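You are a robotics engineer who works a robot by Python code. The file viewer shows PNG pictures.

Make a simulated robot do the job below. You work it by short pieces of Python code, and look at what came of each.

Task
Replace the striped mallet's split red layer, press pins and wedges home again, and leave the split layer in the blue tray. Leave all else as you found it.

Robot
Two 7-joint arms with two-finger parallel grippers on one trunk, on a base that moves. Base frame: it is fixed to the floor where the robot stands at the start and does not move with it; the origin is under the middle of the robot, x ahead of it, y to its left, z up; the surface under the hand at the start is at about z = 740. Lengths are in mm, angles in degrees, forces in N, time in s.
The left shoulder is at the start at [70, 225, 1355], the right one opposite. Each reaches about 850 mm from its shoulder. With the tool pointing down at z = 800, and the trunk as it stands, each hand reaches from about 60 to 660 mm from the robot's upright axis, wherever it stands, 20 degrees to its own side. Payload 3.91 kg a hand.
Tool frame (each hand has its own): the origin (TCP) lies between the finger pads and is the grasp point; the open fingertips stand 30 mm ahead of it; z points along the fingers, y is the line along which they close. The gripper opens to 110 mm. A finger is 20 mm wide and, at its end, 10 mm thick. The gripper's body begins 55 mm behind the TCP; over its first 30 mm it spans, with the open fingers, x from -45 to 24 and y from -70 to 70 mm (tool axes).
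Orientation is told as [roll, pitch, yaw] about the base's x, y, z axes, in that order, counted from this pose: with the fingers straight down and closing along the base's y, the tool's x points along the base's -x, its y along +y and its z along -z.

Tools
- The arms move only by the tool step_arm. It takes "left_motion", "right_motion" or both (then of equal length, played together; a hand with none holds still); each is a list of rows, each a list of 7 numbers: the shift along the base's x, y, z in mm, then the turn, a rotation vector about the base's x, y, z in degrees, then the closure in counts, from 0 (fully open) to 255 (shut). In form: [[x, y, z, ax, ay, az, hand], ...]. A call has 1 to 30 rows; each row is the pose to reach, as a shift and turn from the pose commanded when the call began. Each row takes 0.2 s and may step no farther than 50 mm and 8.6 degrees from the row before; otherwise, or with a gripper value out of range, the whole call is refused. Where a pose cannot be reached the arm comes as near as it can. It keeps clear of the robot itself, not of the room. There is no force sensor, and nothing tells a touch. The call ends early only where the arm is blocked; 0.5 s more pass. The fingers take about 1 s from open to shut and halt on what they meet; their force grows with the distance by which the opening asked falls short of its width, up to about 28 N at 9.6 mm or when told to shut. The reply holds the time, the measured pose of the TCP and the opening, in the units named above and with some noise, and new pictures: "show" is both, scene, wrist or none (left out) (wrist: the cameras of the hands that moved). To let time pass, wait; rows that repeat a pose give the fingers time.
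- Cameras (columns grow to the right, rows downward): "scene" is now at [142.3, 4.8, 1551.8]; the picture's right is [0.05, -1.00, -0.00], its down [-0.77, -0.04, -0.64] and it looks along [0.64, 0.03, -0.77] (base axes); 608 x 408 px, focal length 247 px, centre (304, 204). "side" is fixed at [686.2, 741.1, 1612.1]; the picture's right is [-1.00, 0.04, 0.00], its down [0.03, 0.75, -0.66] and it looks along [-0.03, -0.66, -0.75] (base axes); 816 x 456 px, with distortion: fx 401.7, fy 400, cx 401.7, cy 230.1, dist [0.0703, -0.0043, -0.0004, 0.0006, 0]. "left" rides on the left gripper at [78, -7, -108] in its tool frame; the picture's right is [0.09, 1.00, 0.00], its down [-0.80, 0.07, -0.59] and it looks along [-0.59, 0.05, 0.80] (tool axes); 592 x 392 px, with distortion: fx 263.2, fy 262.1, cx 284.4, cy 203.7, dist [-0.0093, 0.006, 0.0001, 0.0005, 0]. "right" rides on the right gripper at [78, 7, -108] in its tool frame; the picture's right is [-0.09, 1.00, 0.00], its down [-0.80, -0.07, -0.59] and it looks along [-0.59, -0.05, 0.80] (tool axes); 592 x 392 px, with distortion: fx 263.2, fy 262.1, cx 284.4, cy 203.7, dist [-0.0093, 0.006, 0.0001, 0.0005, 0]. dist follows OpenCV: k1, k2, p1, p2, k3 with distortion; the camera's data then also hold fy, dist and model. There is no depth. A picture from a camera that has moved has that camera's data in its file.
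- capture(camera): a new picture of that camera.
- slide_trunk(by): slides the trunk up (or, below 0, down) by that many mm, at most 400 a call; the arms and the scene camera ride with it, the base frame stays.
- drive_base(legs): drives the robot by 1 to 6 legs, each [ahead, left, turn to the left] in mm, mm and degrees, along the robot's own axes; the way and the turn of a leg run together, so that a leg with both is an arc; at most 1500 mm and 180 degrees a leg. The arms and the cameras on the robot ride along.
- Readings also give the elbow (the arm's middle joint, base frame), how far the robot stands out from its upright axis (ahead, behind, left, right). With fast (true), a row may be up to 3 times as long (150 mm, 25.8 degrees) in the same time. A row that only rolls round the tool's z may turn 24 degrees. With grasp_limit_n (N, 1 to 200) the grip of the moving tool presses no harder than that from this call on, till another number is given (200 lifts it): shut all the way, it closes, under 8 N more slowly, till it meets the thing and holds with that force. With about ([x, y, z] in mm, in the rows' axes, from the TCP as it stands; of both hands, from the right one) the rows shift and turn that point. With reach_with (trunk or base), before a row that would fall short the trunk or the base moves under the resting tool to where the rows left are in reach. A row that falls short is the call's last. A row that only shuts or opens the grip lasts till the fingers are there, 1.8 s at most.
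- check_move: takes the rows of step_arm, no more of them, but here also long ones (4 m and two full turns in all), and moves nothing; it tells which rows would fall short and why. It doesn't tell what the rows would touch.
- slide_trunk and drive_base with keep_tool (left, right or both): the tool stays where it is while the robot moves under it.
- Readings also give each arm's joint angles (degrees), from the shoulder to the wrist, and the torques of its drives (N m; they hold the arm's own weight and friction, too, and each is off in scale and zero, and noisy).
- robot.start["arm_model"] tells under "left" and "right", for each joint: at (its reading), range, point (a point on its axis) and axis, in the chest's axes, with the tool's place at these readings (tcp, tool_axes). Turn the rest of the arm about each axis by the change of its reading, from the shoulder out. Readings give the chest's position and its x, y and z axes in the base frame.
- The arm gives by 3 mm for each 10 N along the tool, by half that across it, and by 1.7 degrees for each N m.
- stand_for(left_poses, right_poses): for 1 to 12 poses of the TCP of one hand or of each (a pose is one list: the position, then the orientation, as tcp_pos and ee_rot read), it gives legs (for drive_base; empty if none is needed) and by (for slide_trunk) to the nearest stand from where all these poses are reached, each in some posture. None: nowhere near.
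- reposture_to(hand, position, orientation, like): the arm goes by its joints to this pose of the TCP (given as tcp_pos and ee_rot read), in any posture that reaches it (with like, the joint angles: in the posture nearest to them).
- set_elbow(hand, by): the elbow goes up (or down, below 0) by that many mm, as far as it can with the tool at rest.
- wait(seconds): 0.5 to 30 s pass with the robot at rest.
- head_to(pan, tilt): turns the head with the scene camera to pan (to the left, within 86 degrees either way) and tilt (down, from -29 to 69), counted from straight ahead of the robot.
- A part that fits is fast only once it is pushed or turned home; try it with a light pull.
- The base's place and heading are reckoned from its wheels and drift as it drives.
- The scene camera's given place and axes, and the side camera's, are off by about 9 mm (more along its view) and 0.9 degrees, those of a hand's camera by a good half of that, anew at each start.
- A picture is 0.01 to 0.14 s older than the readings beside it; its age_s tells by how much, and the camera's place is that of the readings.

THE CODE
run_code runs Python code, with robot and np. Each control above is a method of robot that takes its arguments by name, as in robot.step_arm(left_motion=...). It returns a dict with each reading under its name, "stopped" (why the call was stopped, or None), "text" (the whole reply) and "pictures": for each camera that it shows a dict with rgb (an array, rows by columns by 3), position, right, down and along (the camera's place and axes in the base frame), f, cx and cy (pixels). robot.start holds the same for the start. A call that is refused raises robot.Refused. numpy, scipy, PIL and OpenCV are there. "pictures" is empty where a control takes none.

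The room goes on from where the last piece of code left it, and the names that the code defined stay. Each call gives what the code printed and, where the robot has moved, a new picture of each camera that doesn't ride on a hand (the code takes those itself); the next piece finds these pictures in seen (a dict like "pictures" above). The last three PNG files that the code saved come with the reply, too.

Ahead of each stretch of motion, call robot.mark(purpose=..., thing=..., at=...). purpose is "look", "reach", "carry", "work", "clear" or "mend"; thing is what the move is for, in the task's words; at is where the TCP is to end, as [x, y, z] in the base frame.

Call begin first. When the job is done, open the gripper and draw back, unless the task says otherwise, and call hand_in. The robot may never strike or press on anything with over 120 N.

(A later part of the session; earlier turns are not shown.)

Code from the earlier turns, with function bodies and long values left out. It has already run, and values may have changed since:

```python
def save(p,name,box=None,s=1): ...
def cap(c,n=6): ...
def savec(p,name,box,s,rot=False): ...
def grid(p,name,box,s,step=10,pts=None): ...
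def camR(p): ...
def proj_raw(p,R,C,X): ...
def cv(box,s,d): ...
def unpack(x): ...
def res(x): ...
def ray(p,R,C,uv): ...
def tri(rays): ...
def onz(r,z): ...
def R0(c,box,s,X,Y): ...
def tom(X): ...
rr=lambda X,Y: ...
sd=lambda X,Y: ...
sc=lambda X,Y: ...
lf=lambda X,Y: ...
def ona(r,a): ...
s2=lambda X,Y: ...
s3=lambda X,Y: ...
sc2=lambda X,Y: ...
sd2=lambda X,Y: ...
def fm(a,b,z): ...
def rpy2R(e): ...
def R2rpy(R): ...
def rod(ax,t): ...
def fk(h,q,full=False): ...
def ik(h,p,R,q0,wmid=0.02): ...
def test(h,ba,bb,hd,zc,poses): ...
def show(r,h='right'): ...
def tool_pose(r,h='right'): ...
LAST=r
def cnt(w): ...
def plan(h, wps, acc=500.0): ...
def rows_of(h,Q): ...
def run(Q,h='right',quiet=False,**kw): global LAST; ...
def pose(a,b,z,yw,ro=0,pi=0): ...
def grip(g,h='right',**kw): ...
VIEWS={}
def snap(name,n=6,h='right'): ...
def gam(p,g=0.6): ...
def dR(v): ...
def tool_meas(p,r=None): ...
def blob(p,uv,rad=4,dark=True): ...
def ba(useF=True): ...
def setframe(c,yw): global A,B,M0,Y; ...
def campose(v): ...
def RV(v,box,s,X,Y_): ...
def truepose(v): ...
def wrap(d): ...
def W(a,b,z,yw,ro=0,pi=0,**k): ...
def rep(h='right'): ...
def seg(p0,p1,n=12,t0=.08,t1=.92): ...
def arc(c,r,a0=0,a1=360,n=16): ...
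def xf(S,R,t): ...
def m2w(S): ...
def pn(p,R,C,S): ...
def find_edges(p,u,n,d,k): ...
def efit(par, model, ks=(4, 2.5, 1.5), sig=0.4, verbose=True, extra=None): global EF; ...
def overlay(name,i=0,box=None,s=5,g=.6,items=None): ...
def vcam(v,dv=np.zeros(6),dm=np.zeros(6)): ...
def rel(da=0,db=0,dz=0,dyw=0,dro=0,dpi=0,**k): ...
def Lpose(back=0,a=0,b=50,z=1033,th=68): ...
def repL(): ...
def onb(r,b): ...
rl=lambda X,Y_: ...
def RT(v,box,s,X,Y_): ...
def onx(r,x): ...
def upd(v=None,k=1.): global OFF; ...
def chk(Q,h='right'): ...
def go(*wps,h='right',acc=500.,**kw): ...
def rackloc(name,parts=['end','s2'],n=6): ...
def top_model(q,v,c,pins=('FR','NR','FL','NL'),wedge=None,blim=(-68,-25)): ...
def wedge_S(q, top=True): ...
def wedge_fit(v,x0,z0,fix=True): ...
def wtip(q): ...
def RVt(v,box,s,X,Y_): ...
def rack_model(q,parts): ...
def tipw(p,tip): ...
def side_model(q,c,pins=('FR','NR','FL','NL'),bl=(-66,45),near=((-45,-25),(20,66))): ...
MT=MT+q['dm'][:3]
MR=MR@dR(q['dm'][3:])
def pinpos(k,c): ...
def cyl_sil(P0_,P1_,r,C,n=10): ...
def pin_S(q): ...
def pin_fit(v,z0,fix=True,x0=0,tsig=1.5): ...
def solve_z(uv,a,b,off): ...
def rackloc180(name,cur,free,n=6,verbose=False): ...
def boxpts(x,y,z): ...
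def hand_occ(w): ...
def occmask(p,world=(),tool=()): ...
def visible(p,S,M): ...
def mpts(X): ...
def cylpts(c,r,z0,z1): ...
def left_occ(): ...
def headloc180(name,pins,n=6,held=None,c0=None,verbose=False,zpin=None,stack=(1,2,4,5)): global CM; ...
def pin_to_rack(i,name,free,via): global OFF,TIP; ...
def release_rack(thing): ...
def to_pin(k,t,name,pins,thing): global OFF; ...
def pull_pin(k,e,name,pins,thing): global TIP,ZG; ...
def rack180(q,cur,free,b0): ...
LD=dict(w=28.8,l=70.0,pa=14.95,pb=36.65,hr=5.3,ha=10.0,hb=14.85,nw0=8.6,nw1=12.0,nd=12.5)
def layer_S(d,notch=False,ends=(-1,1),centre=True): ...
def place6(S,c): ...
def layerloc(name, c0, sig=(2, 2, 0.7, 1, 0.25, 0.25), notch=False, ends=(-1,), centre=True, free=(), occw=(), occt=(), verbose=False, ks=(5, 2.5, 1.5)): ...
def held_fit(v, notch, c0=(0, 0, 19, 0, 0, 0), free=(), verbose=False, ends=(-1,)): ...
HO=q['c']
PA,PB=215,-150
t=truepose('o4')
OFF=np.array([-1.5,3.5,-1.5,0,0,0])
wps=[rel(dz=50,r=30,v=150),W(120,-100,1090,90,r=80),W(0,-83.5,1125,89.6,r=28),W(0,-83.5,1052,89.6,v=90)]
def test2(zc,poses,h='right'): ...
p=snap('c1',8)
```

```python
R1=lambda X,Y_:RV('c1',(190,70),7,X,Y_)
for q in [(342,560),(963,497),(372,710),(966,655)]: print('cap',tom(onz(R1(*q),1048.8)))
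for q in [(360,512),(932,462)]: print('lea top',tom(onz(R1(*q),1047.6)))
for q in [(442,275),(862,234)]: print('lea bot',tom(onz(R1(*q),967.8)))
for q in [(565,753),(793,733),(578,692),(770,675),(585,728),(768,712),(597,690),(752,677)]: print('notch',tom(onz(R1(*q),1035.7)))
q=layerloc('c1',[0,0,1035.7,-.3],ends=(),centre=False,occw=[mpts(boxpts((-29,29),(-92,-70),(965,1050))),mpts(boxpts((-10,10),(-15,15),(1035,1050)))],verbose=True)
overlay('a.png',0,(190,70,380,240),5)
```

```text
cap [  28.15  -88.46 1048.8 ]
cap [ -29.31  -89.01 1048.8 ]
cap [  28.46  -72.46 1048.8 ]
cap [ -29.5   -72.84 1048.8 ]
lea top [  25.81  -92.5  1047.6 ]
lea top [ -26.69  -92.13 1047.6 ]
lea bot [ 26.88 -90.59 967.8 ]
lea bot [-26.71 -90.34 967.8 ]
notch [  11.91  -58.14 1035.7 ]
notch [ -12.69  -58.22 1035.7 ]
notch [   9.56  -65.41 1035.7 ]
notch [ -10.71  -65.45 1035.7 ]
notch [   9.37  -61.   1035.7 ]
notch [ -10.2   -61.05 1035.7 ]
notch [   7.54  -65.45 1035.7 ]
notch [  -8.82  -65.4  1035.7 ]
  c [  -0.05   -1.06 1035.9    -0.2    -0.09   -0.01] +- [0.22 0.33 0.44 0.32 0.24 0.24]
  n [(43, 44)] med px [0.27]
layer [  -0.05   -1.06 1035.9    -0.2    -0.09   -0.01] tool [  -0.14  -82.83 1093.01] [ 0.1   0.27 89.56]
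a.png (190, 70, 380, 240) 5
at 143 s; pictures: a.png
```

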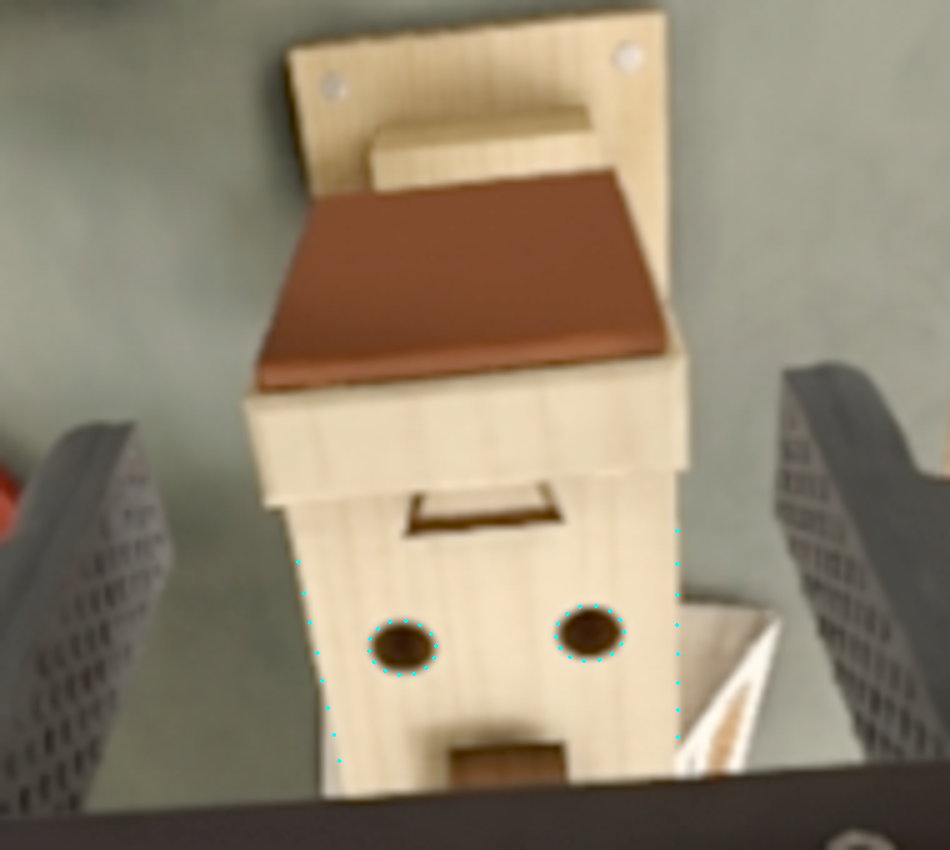

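```python
go(rel(da=-.5,db=-1.0,dz=-40.5,v=60))
p=snap('c2',4); t=tom(truepose('c2')[:3]); print(t)
assert t[1]<-82.3
robot.mark(purpose='carry',thing='right end cap (up out of its dovetail, to the table)',at=list(fm(305,-205,825)))
grip(255); snap('c3',6)
go(rel(db=.5,dz=15,v=25),rel(db=.5,dz=35,v=50))
p=snap('c4',6); grid(gam(p,.9),'a.png',(190,70,380,240),6)
grid(cap('scene',4),'b.png',(275,215,440,365),6)
```

```text
t 143.9 aim [  -0.64  -83.83 1052.51] meas [  -0.07  -85.13 1051.3 ] rot [0.2 0.3] 89.6 open 75.9 tq [10.96, -0.34, 4.84, -4.51, -0.1, -0.02, 0.14]
[  -0.53  -84.68 1051.04]
t 145.2 aim [  -0.64  -83.83 1052.51] meas [   0.05  -85.56 1051.5 ] rot [-0.1  0.1] 89.5 open 57.6 tq [10.3, -1.04, 4.63, -4.9, -0.05, 0.0, 0.06]
t 146.8 aim [  -0.64  -83.33 1087.51] meas [  -0.09  -84.31 1087.1 ] rot [-0.1  0.1] 89.5 open 57.6 tq [10.6, -0.44, 4.69, -5.62, -0.2, 0.15, 0.02]
at 147 s; pictures: scene, side, a.png, b.png
```

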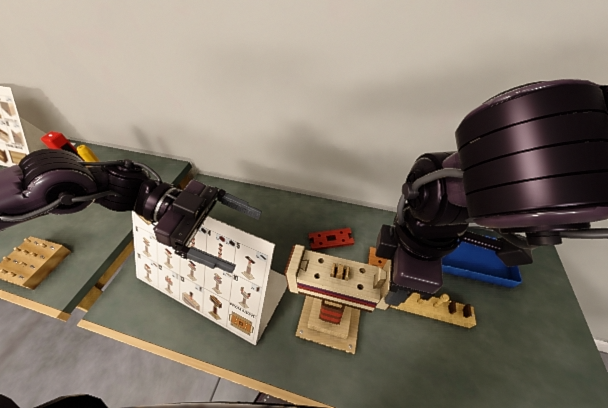

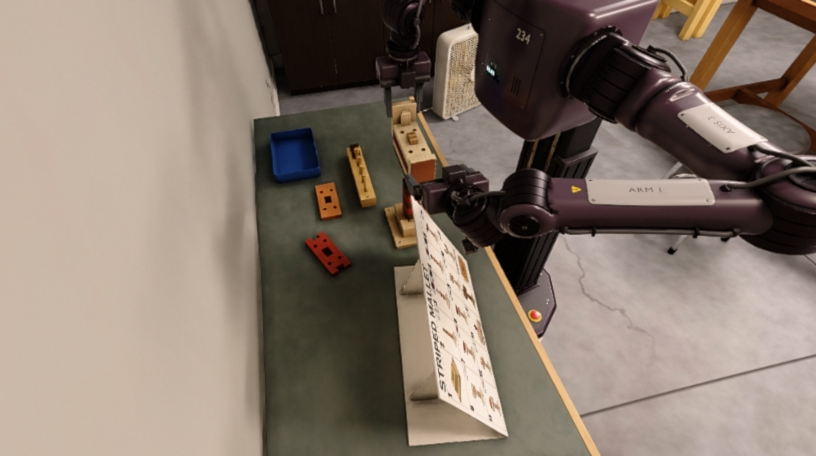

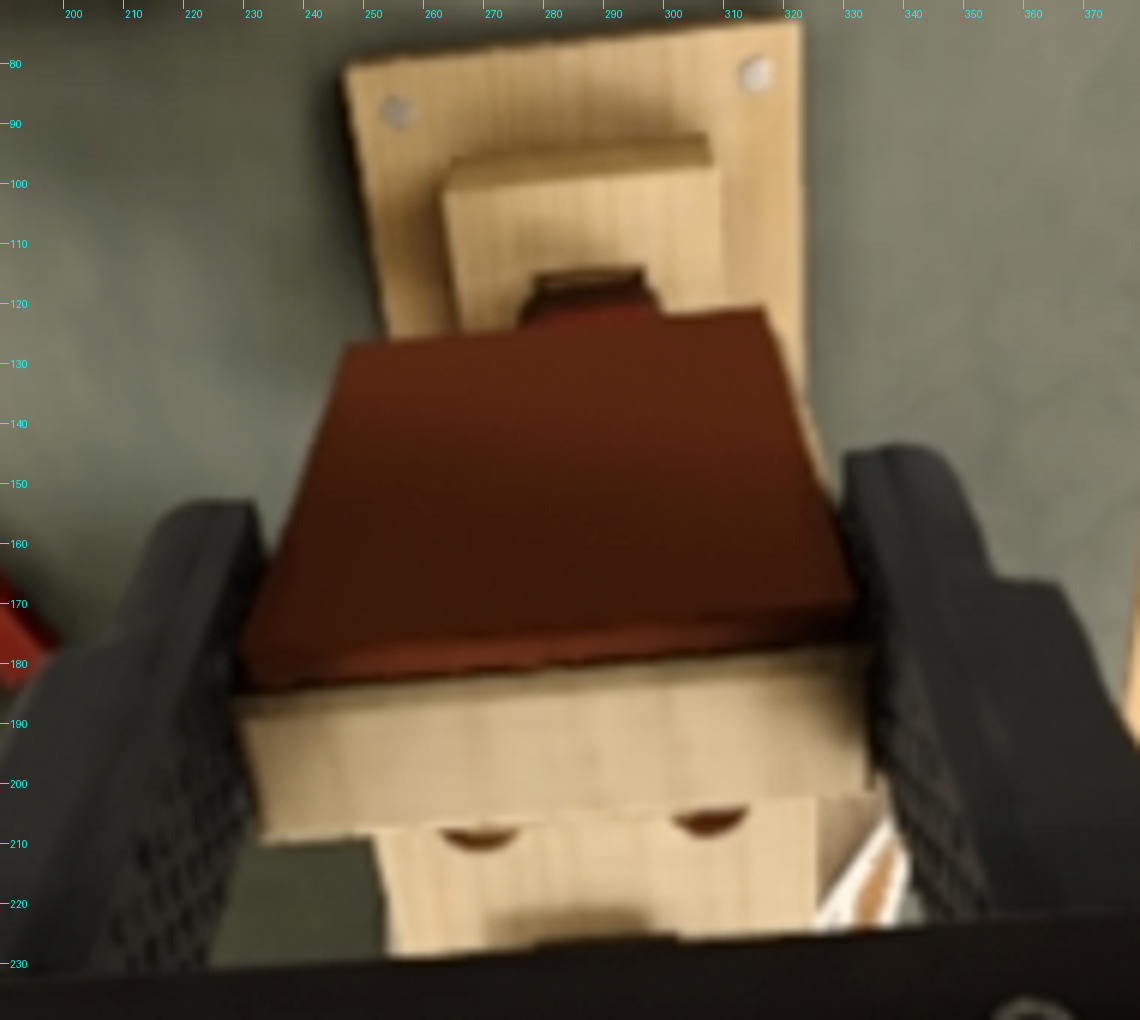

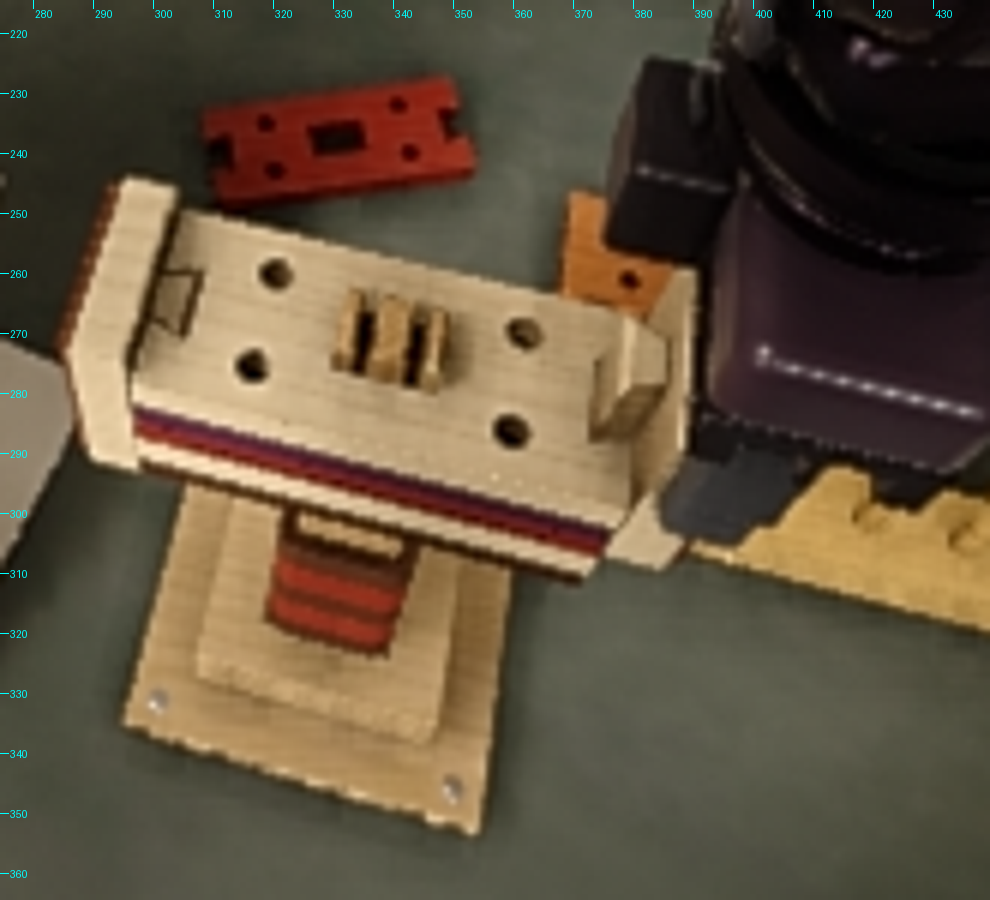

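```python
CD=dict(w=28.8,t=16.0,lw=26.7,lt=19.7,h=83.8,ch=1.0)
def cap_S(d,out=True):
    w,t,lw,lt,h,ch=[d[k] for k in('w','t','lw','lt','h','ch')]
    if out: S=[seg((-lw,-lt,-h+2),(lw,-lt,-h+2),12),seg((-w,0,-ch),(w,0,-ch),12),seg((-lw,-t,-2),(lw,-t,-2),10)]+[seg((s_*lw,-lt,-h+2),(s_*lw,-lt,-45),8) for s_ in(1,-1)]+[seg((s_*w,-t,-ch),(s_*w,0,-ch),5,.15,.85) for s_ in(1,-1)]
    return np.vstack(S)
G=np.array([[0,-1,0],[-1,0,0],[0,0,-1.]])
def inhand(S,c): return xf(place6(S,[c[0],c[1],-c[2],*c[3:]]),G,np.zeros(3))
def cap_held(v,c0,verbose=False,free=()):
    p=VIEWS[v]; par=dict(c=(list(c0),[.7,2,.7,.5,1.5,.5])); par.update({k:(CD[k],.7) for k in free})
    q=efit(par,lambda q:[(p,MR,MT,inhand(cap_S({**CD,**q}),q['c']))],ks=(4,2.5,1.5),verbose=verbose); print('cap in hand',q['c']); return q
q=cap_held('c4',[0,12.2,1.5,0,1.4,0],True); overlay('a.png',0,(210,100,350,225),6); HC=q['c']
upd('c4',.6); OFF[3:]=0
go(rel(dz=45,r=10,v=70),W(130,-110,1130,90,r=80),W(305,-205,900,90,r=45),W(305,-205,855,90,v=120),W(305,-205,831,90,v=50))
p=snap('c5',4); t=truepose('c5'); print(tom(t[:3]),t[3:],upd('c5')); q=cap_held('c5',HC)
save(p,'b.png',None,2)
```

```text
c [-1.01 12.9   1.86 -0.2   0.65 -1.14] +- [0.11 0.2  0.29 0.23 0.12 0.13]
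  n [(59, 60)] med px [0.25]
cap in hand [-1.01 12.9   1.86 -0.2   0.65 -1.14]
a.png (210, 100, 350, 225) 6
t 151.6 aim [ 305. -205.  831.] meas [ 305.05 -205.15  831.1 ] rot [-0.1  0. ] 90.0 open 57.6 tq [20.04, 0.96, 5.31, -3.88, -0.14, -0.11, 0.07]
[ 305.16 -205.5   830.25] [ -0.05  -0.07 102.14] [-1.47  3.32 -1.42 -0.05 -0.07  0.04]
cap in hand [-1.21 13.    1.84 -0.32  0.6  -1.34]
at 152 s; pictures: scene, side, a.png, b.png
```

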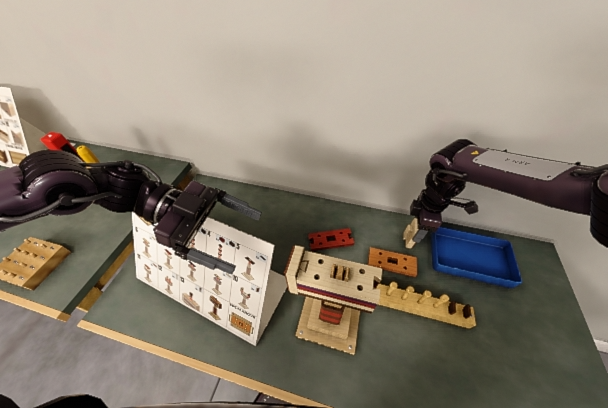

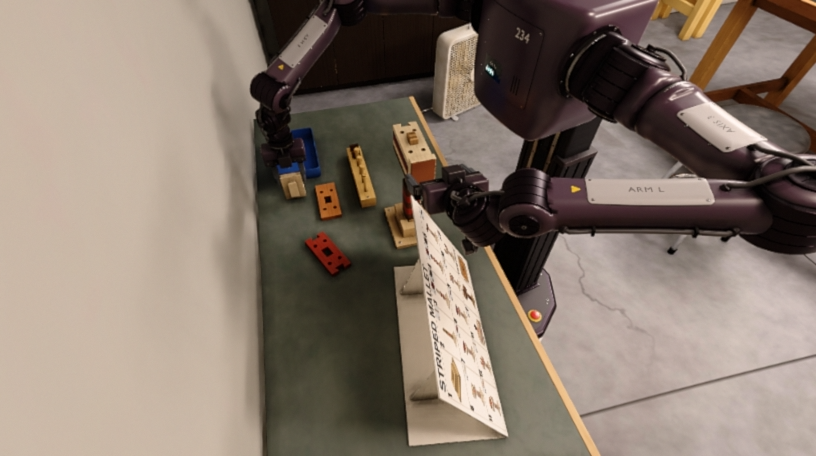

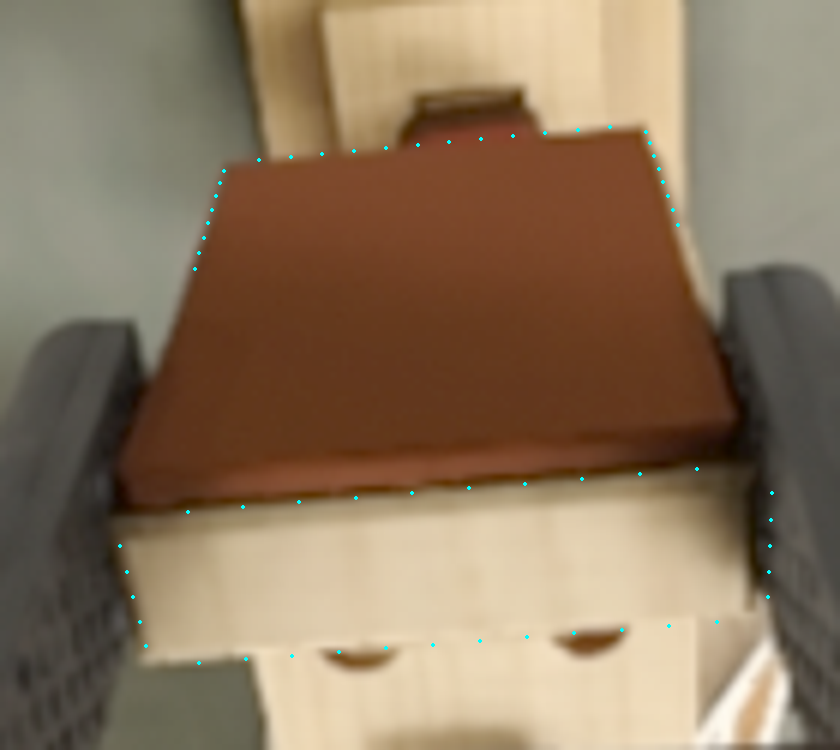

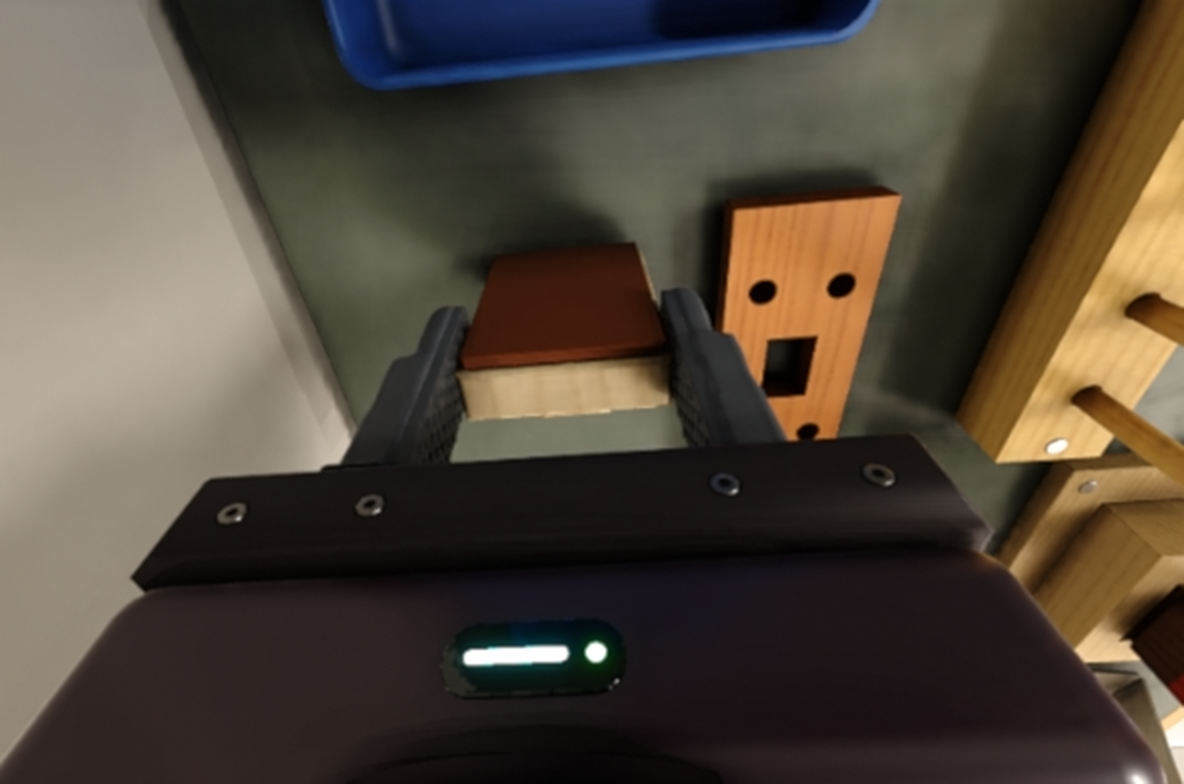

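```python
go(rel(dz=-8,v=15))
p=snap('c6',4); t=truepose('c6'); print(tom(t[:3]))
```

```text
t 152.4 aim [ 305.16 -205.5   822.25] meas [ 304.67 -205.99  824.9 ] rot [-0.2  0.1] 90.0 open 57.6 tq [16.67, 1.04, 4.55, -2.82, 0.04, 0.13, 0.14]
[ 304.86 -205.74  825.02]
at 152 s; pictures: scene, side
```

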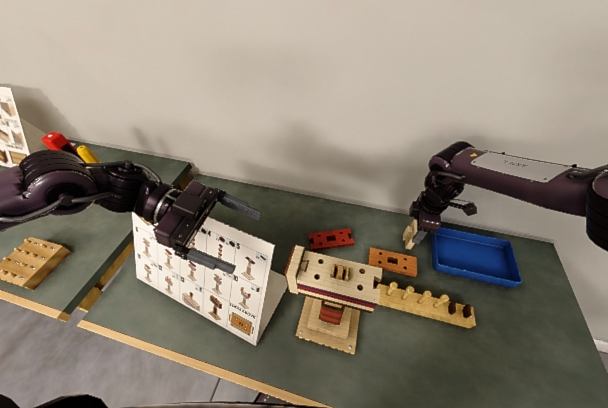

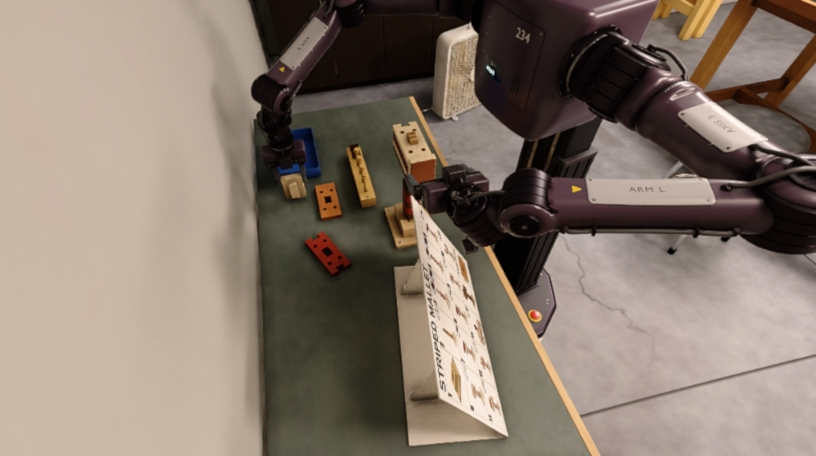

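```python
robot.mark(purpose='clear',thing='right end cap',at=list(fm(305,-205,880)))
grip(cnt(78),quiet=True); p=snap('c7',6); grid(gam(p,.9),'b.png',(190,70,380,240),5)
robot.mark(purpose='reach',thing='left end cap',at=list(fm(0,84,1052)))
OFF=np.array([-1.,3.,-.5,0,0,0])
go(rel(dz=60,r=25,v=130),W(140,-30,1105,90,r=80),W(0,84,1125,89.6,r=25),W(0,84,1092,89.6,v=60))
p=snap('d1',8); print(tom(truepose('d1')[:3]),truepose('d1')[3:],upd('d1'))
grid(gam(p,.9),'a.png',(170,0,400,240),5)
```

```text
t 158.4 aim [   0.   84. 1092.] meas [   1.29   82.92 1091.5 ] rot [-0.3  0.2] 89.3 open 78.5 tq [12.69, 5.2, 5.21, -5.08, -0.03, -0.09, 0.15]
[   1.02   83.96 1091.17] [ -0.22   0.21 101.51] [ 0.01  3.18 -1.33 -0.22  0.21 -0.19]
at 158 s; pictures: scene, side, b.png, a.png
```

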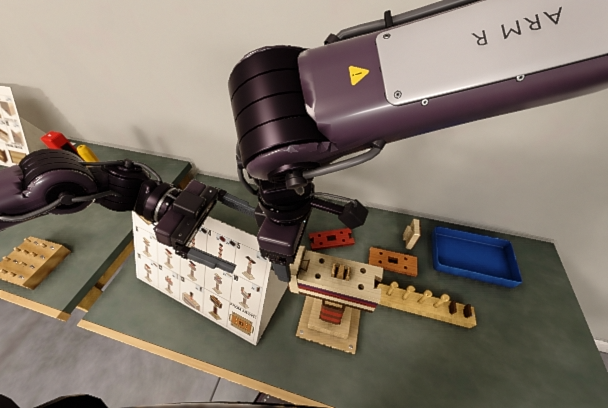

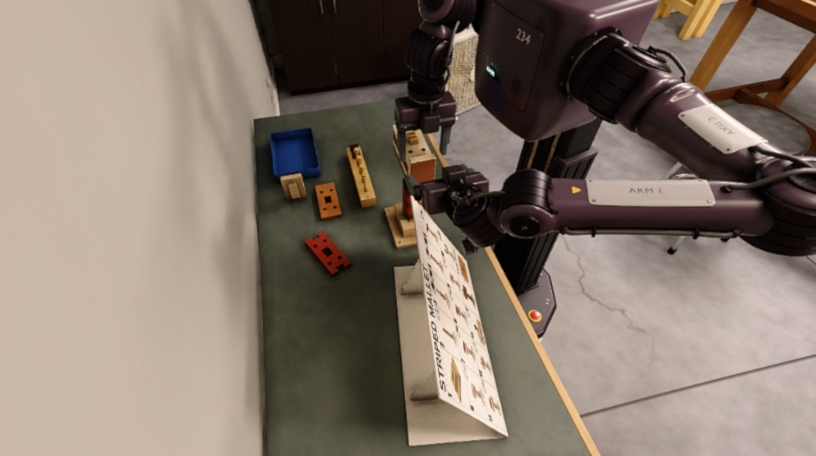

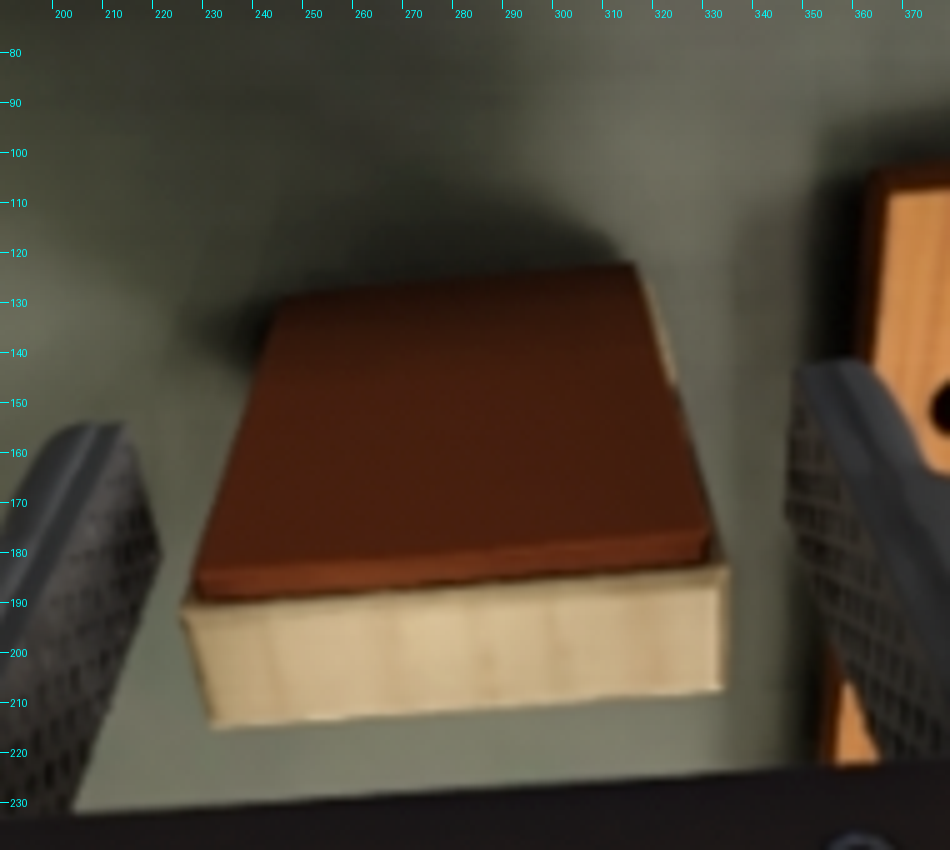

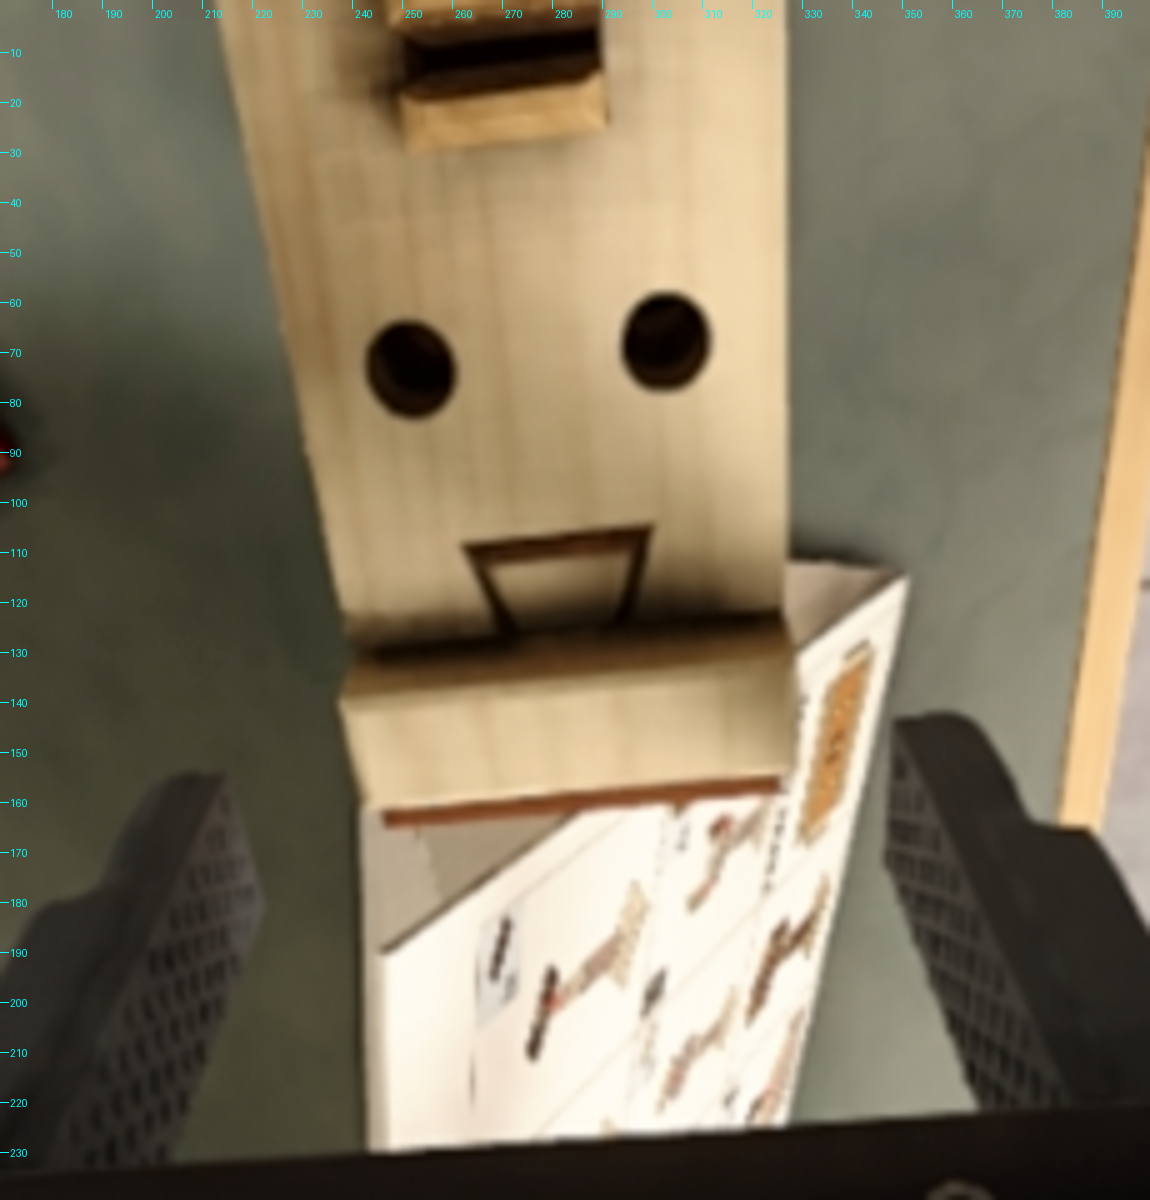

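```python
LD.update(nw0=9.0,nw1=12.2,nd=12.9)
q=layerloc('d1',[0,-.5,1035.7,-.3],notch=True,ends=(1,),centre=False,free=('nw0','nw1','nd'),occw=[mpts(boxpts((-29,29),(69,92),(1030,1050))),mpts(boxpts((-10,10),(-15,15),(1035,1050)))],verbose=True)
overlay('a.png',0,(200,0,350,170),6)
R1=lambda X,Y_:RV('d1',(170,0),5,X,Y_)
for u in [(340,703),(797,660),(362,810),(797,772)]: print('cap',tom(onz(R1(*u),1048.8)))
for u in [(385,828),(780,791)]: print('lea',tom(onz(R1(*u),1047.6)))
for u in [(460,543),(655,523),(486,566),(634,553),(515,628),(620,618)]: print('notch',tom(onz(R1(*u),1035.7)))
for u in [(400,98),(605,75),(405,152),(607,128)]: print('tenon',tom(onz(R1(*u),1048)))
```

```text
c [  -0.58   -0.54 1036.56   -0.13    0.     -0.05] +- [0.1  0.09 0.3  0.13 0.24 0.24]
  nw0 8.51 +- 0.4
  nw1 12.13 +- 0.3
  nd 12.99 +- 0.13
  n [(62, 62)] med px [0.16]
layer [  -0.58   -0.54 1036.56   -0.13    0.     -0.05] tool [   1.02   83.96 1091.17] [-0.22  0.21 89.41]
a.png (200, 0, 350, 170) 6
cap [  28.34   71.18 1048.8 ]
cap [ -28.85   71.25 1048.8 ]
cap [  28.56   86.3  1048.8 ]
cap [ -28.79   86.4  1048.8 ]
lea [  26.29   89.87 1047.6 ]
lea [ -26.7    89.54 1047.6 ]
notch [  11.88   56.76 1035.7 ]
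notch [ -12.85   56.79 1035.7 ]
notch [   9.01   59.97 1035.7 ]
notch [  -9.95   60.24 1035.7 ]
notch [   6.37   68.41 1035.7 ]
notch [  -7.49   68.45 1035.7 ]
tenon [   9.56    9.99 1048.  ]
tenon [ -10.64   10.27 1048.  ]
tenon [   9.87   14.45 1048.  ]
tenon [ -10.46   14.57 1048.  ]
at 158 s; pictures: a.png
```

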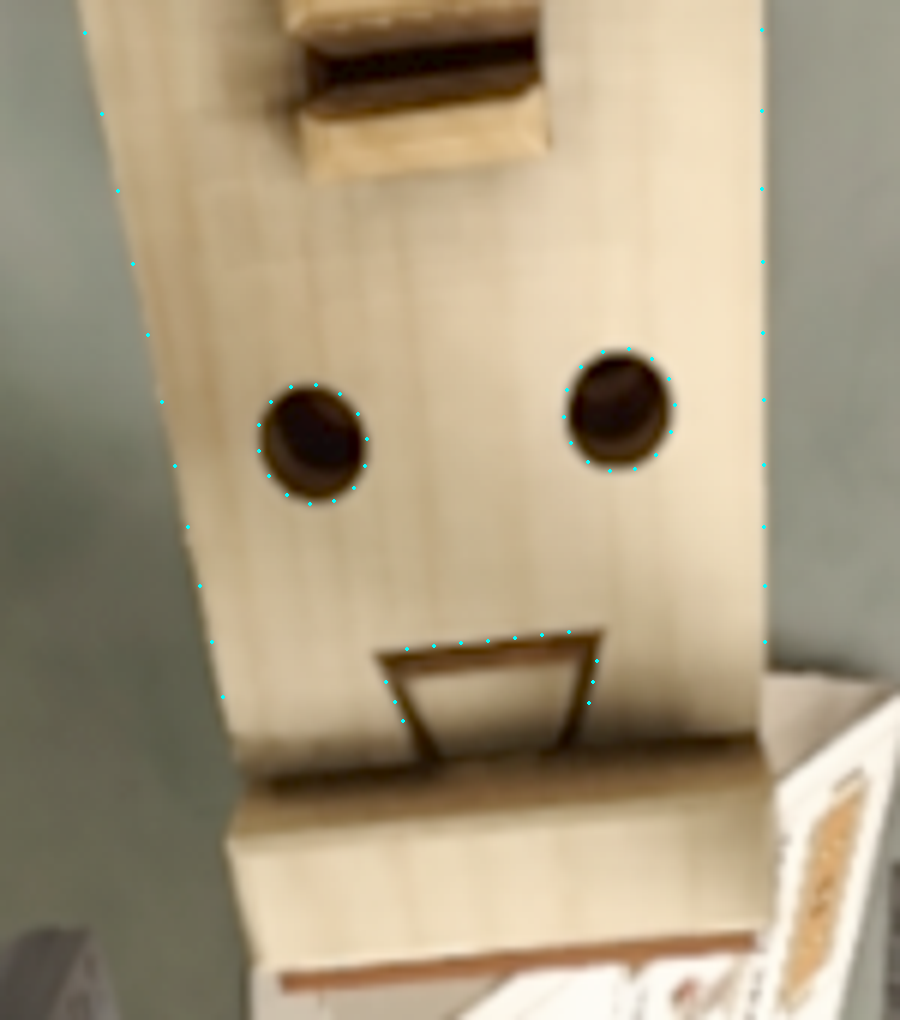

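```python
LD.update(nw0=8.5,nw1=12.2,nd=13.0)
go(rel(da=-1.2,db=-.5,dz=-38.5,dyw=.3,v=60))
p=snap('d2',4); t=tom(truepose('d2')[:3]); print(t)
assert t[1]>81.3
robot.mark(purpose='carry',thing='left end cap (up out of its dovetail, to the table)',at=list(fm(305,-95,825)))
grip(255); snap('d3',6)
go(rel(dz=15,v=25),rel(dz=76,v=60))
p=snap('d4',8); grid(gam(p,.9),'a.png',(190,20,380,240),5)
grid(cap('scene',4),'b.png',(255,195,420,365),6)
```

```text
t 159.7 aim [  -0.18   83.46 1052.67] meas [  -1.54   84.04 1052.7 ] rot [-0.1  0.1] 89.8 open 78.5 tq [13.06, 4.07, 5.87, -4.13, -0.06, 0.15, 0.12]
[  -0.9    84.47 1051.93]
t 161.1 aim [  -0.18   83.46 1052.67] meas [  -1.48   84.33 1052.2 ] rot [0.  0.4] 89.9 open 57.6 tq [13.04, 3.82, 6.02, -4.76, -0.11, 0.05, 0.06]
t 163.5 aim [  -0.18   83.46 1128.67] meas [  -1.33   83.58 1127.8 ] rot [0.  0.4] 89.9 open 57.6 tq [13.16, 5.6, 6.25, -6.09, -0.17, 0.1, 0.1]
at 164 s; pictures: scene, side, a.png, b.png
```

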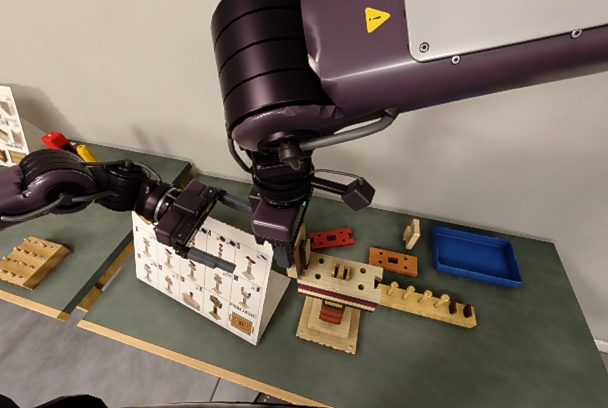

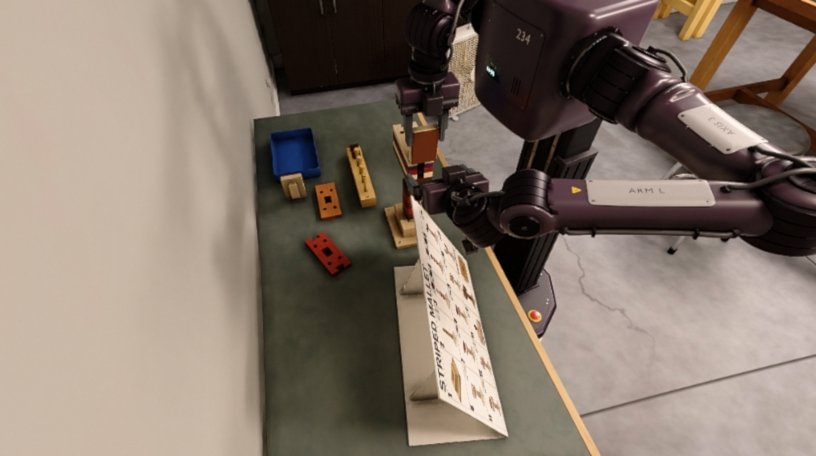

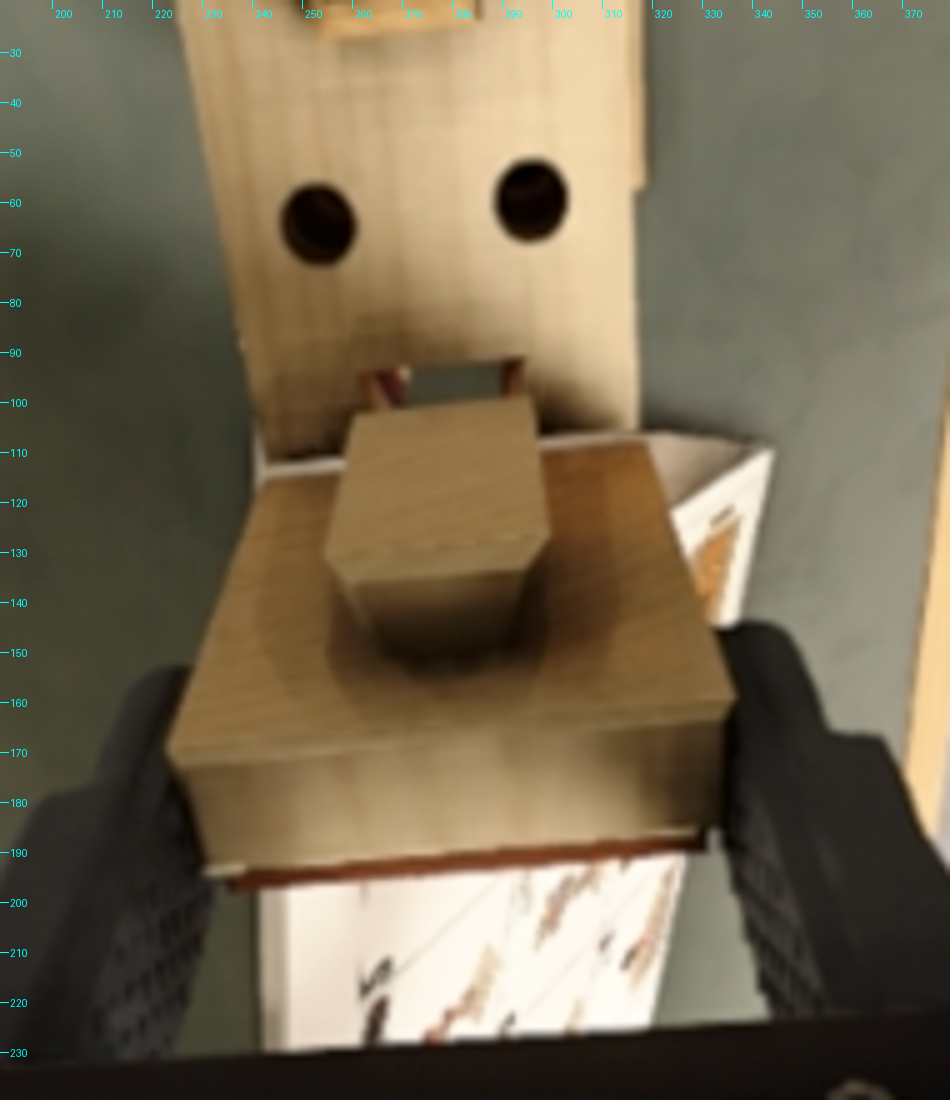

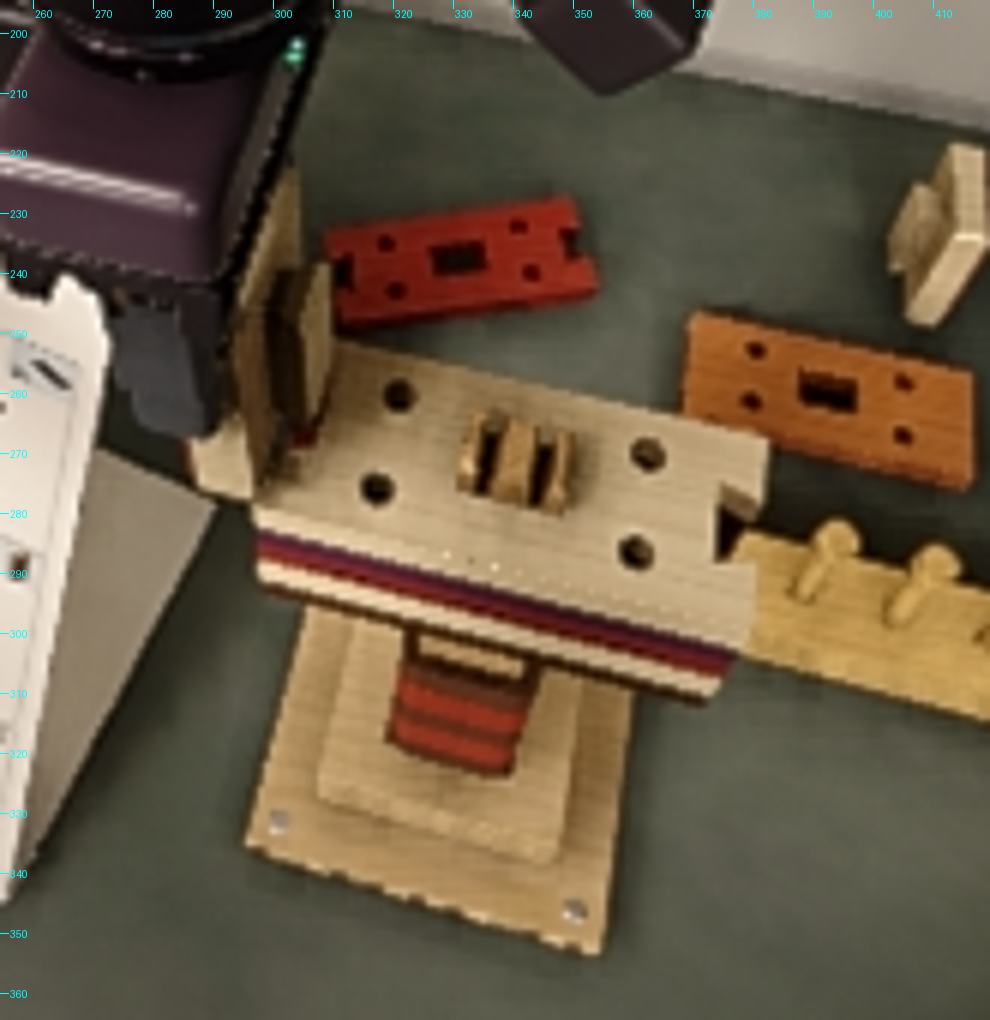

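```python
OFF=np.array([-1.3,3.3,-1.4,0,0,0])
go(W(120,75,1135,90,r=70),W(305,-90,910,90,r=45),W(305,-90,855,90,v=120),W(305,-90,832,90,v=50))
p=snap('d5',4); t=truepose('d5'); print(tom(t[:3]),t[3:])
go(rel(dz=824.4-t[2],v=15))
p=snap('d6',4); t=truepose('d6'); print(tom(t[:3])); save(p,'b.png',None,2)
```

```text
t 167.4 aim [305. -90. 832.] meas [305.09 -88.57 832.3 ] rot [-0.2  0.3] 89.9 open 57.6 tq [21.67, 1.43, 4.59, -3.68, -0.05, 0.01, 0.12]
[305.48 -88.96 831.77] [ -0.13   0.21 101.99]
t 168.2 aim [305.   -90.   824.63] meas [305.39 -90.99 826.4 ] rot [0.  0.2] 89.9 open 57.6 tq [19.83, 0.56, 4.01, -3.74, 0.17, -0.03, 0.13]
[305.21 -89.87 825.98]
at 168 s; pictures: scene, side, b.png
```

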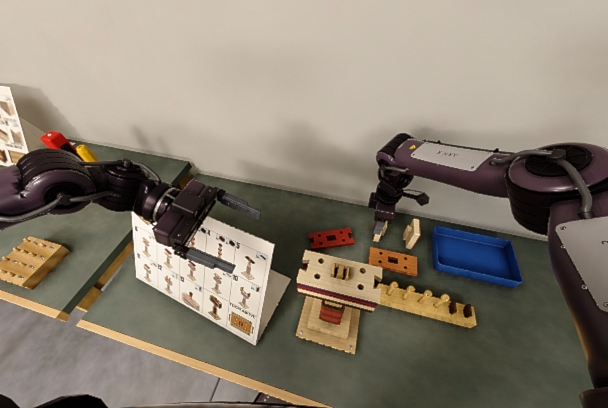

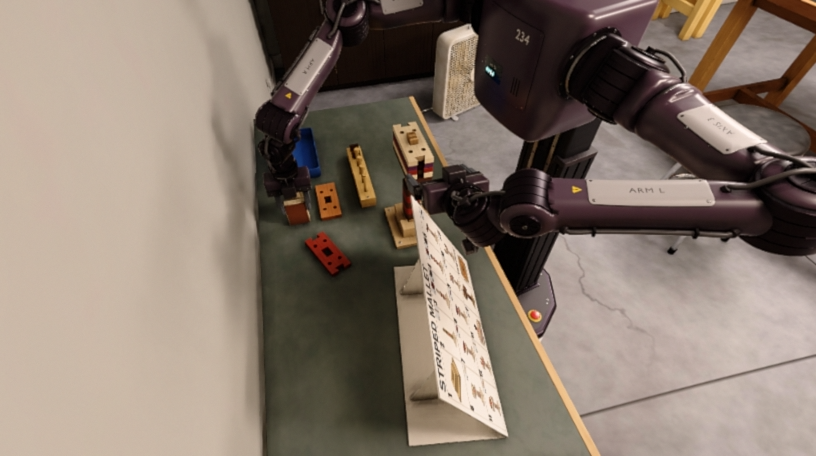

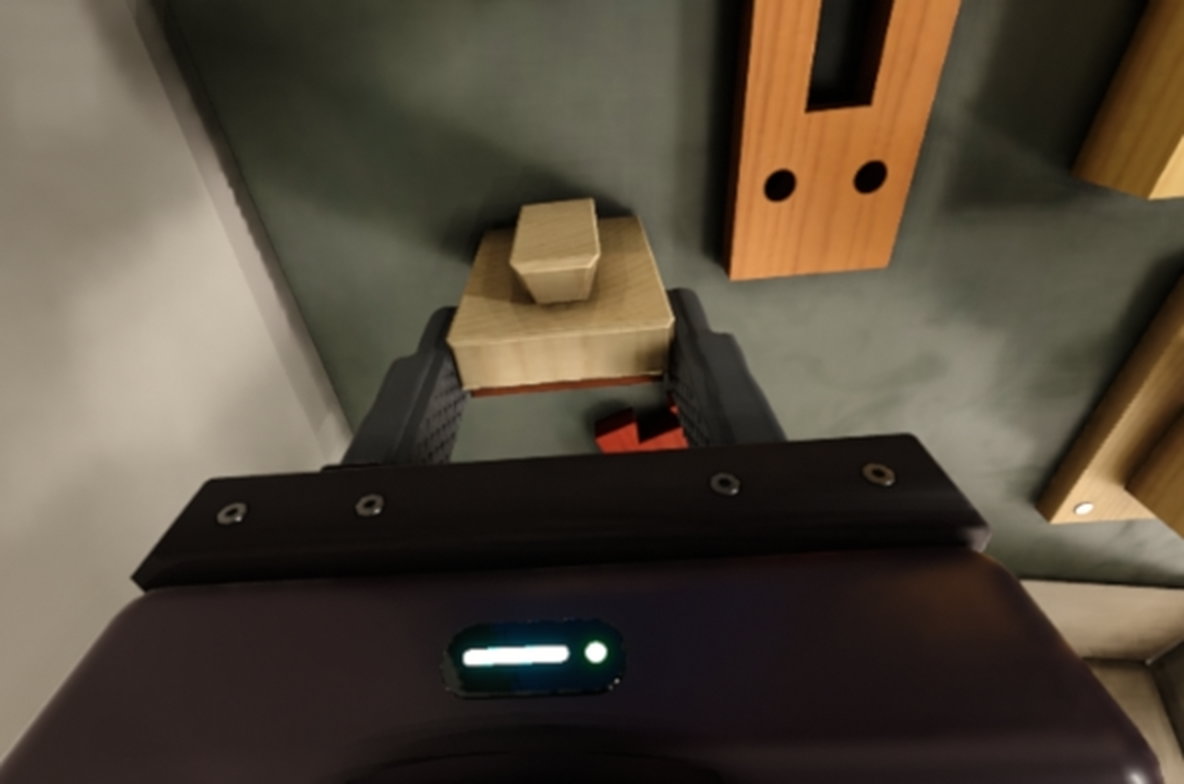

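```python
robot.mark(purpose='clear',thing='left end cap',at=list(fm(305,-90,880)))
grip(cnt(78),quiet=True); snap('d7',6)
robot.mark(purpose='reach',thing='upper cream layer',at=list(fm(0,0,1055)))
OFF_L=wrap(truepose('o2')-VIEWS['o2']['cmd']); OFF_L[3:]=0; OFF=OFF_L.copy(); print(OFF)
go(rel(dz=60,r=25,v=130),W(140,-50,1095,90,r=80),W(-.4,-.5,1112,89.7,r=22),W(-.4,-.5,1072,89.7,v=55))
snap('e1',8)
def ten_occ(z): return [mpts(boxpts((-11,11),(-16,16),(z,1050)))]
q=layerloc('e1',[-.4,-.5,1035.8,-.3],notch=True,centre=False,occw=ten_occ(1035),verbose=True); overlay('a.png',0,(180,0,360,240),5)
```

```text
[-1.9   3.57 -2.12  0.    0.    0.  ]
t 173.4 aim [  -0.4   -0.5 1072. ] meas [   0.83    1.1  1074.1 ] rot [-0.2  0.2] 90.0 open 78.3 tq [11.94, 2.43, 5.13, -5.22, -0.02, -0.12, 0.05]
  c [   0.1    -0.46 1036.17    0.29   -0.14   -0.12] +- [0.04 0.05 0.14 0.05 0.15 0.22]
  n [(124, 125)] med px [0.21]
layer [   0.1    -0.46 1036.17    0.29   -0.14   -0.12] tool [   0.94    0.77 1073.09] [-0.11  0.1  89.95]
a.png (180, 0, 360, 240) 5
at 173 s; pictures: scene, side, a.png
```

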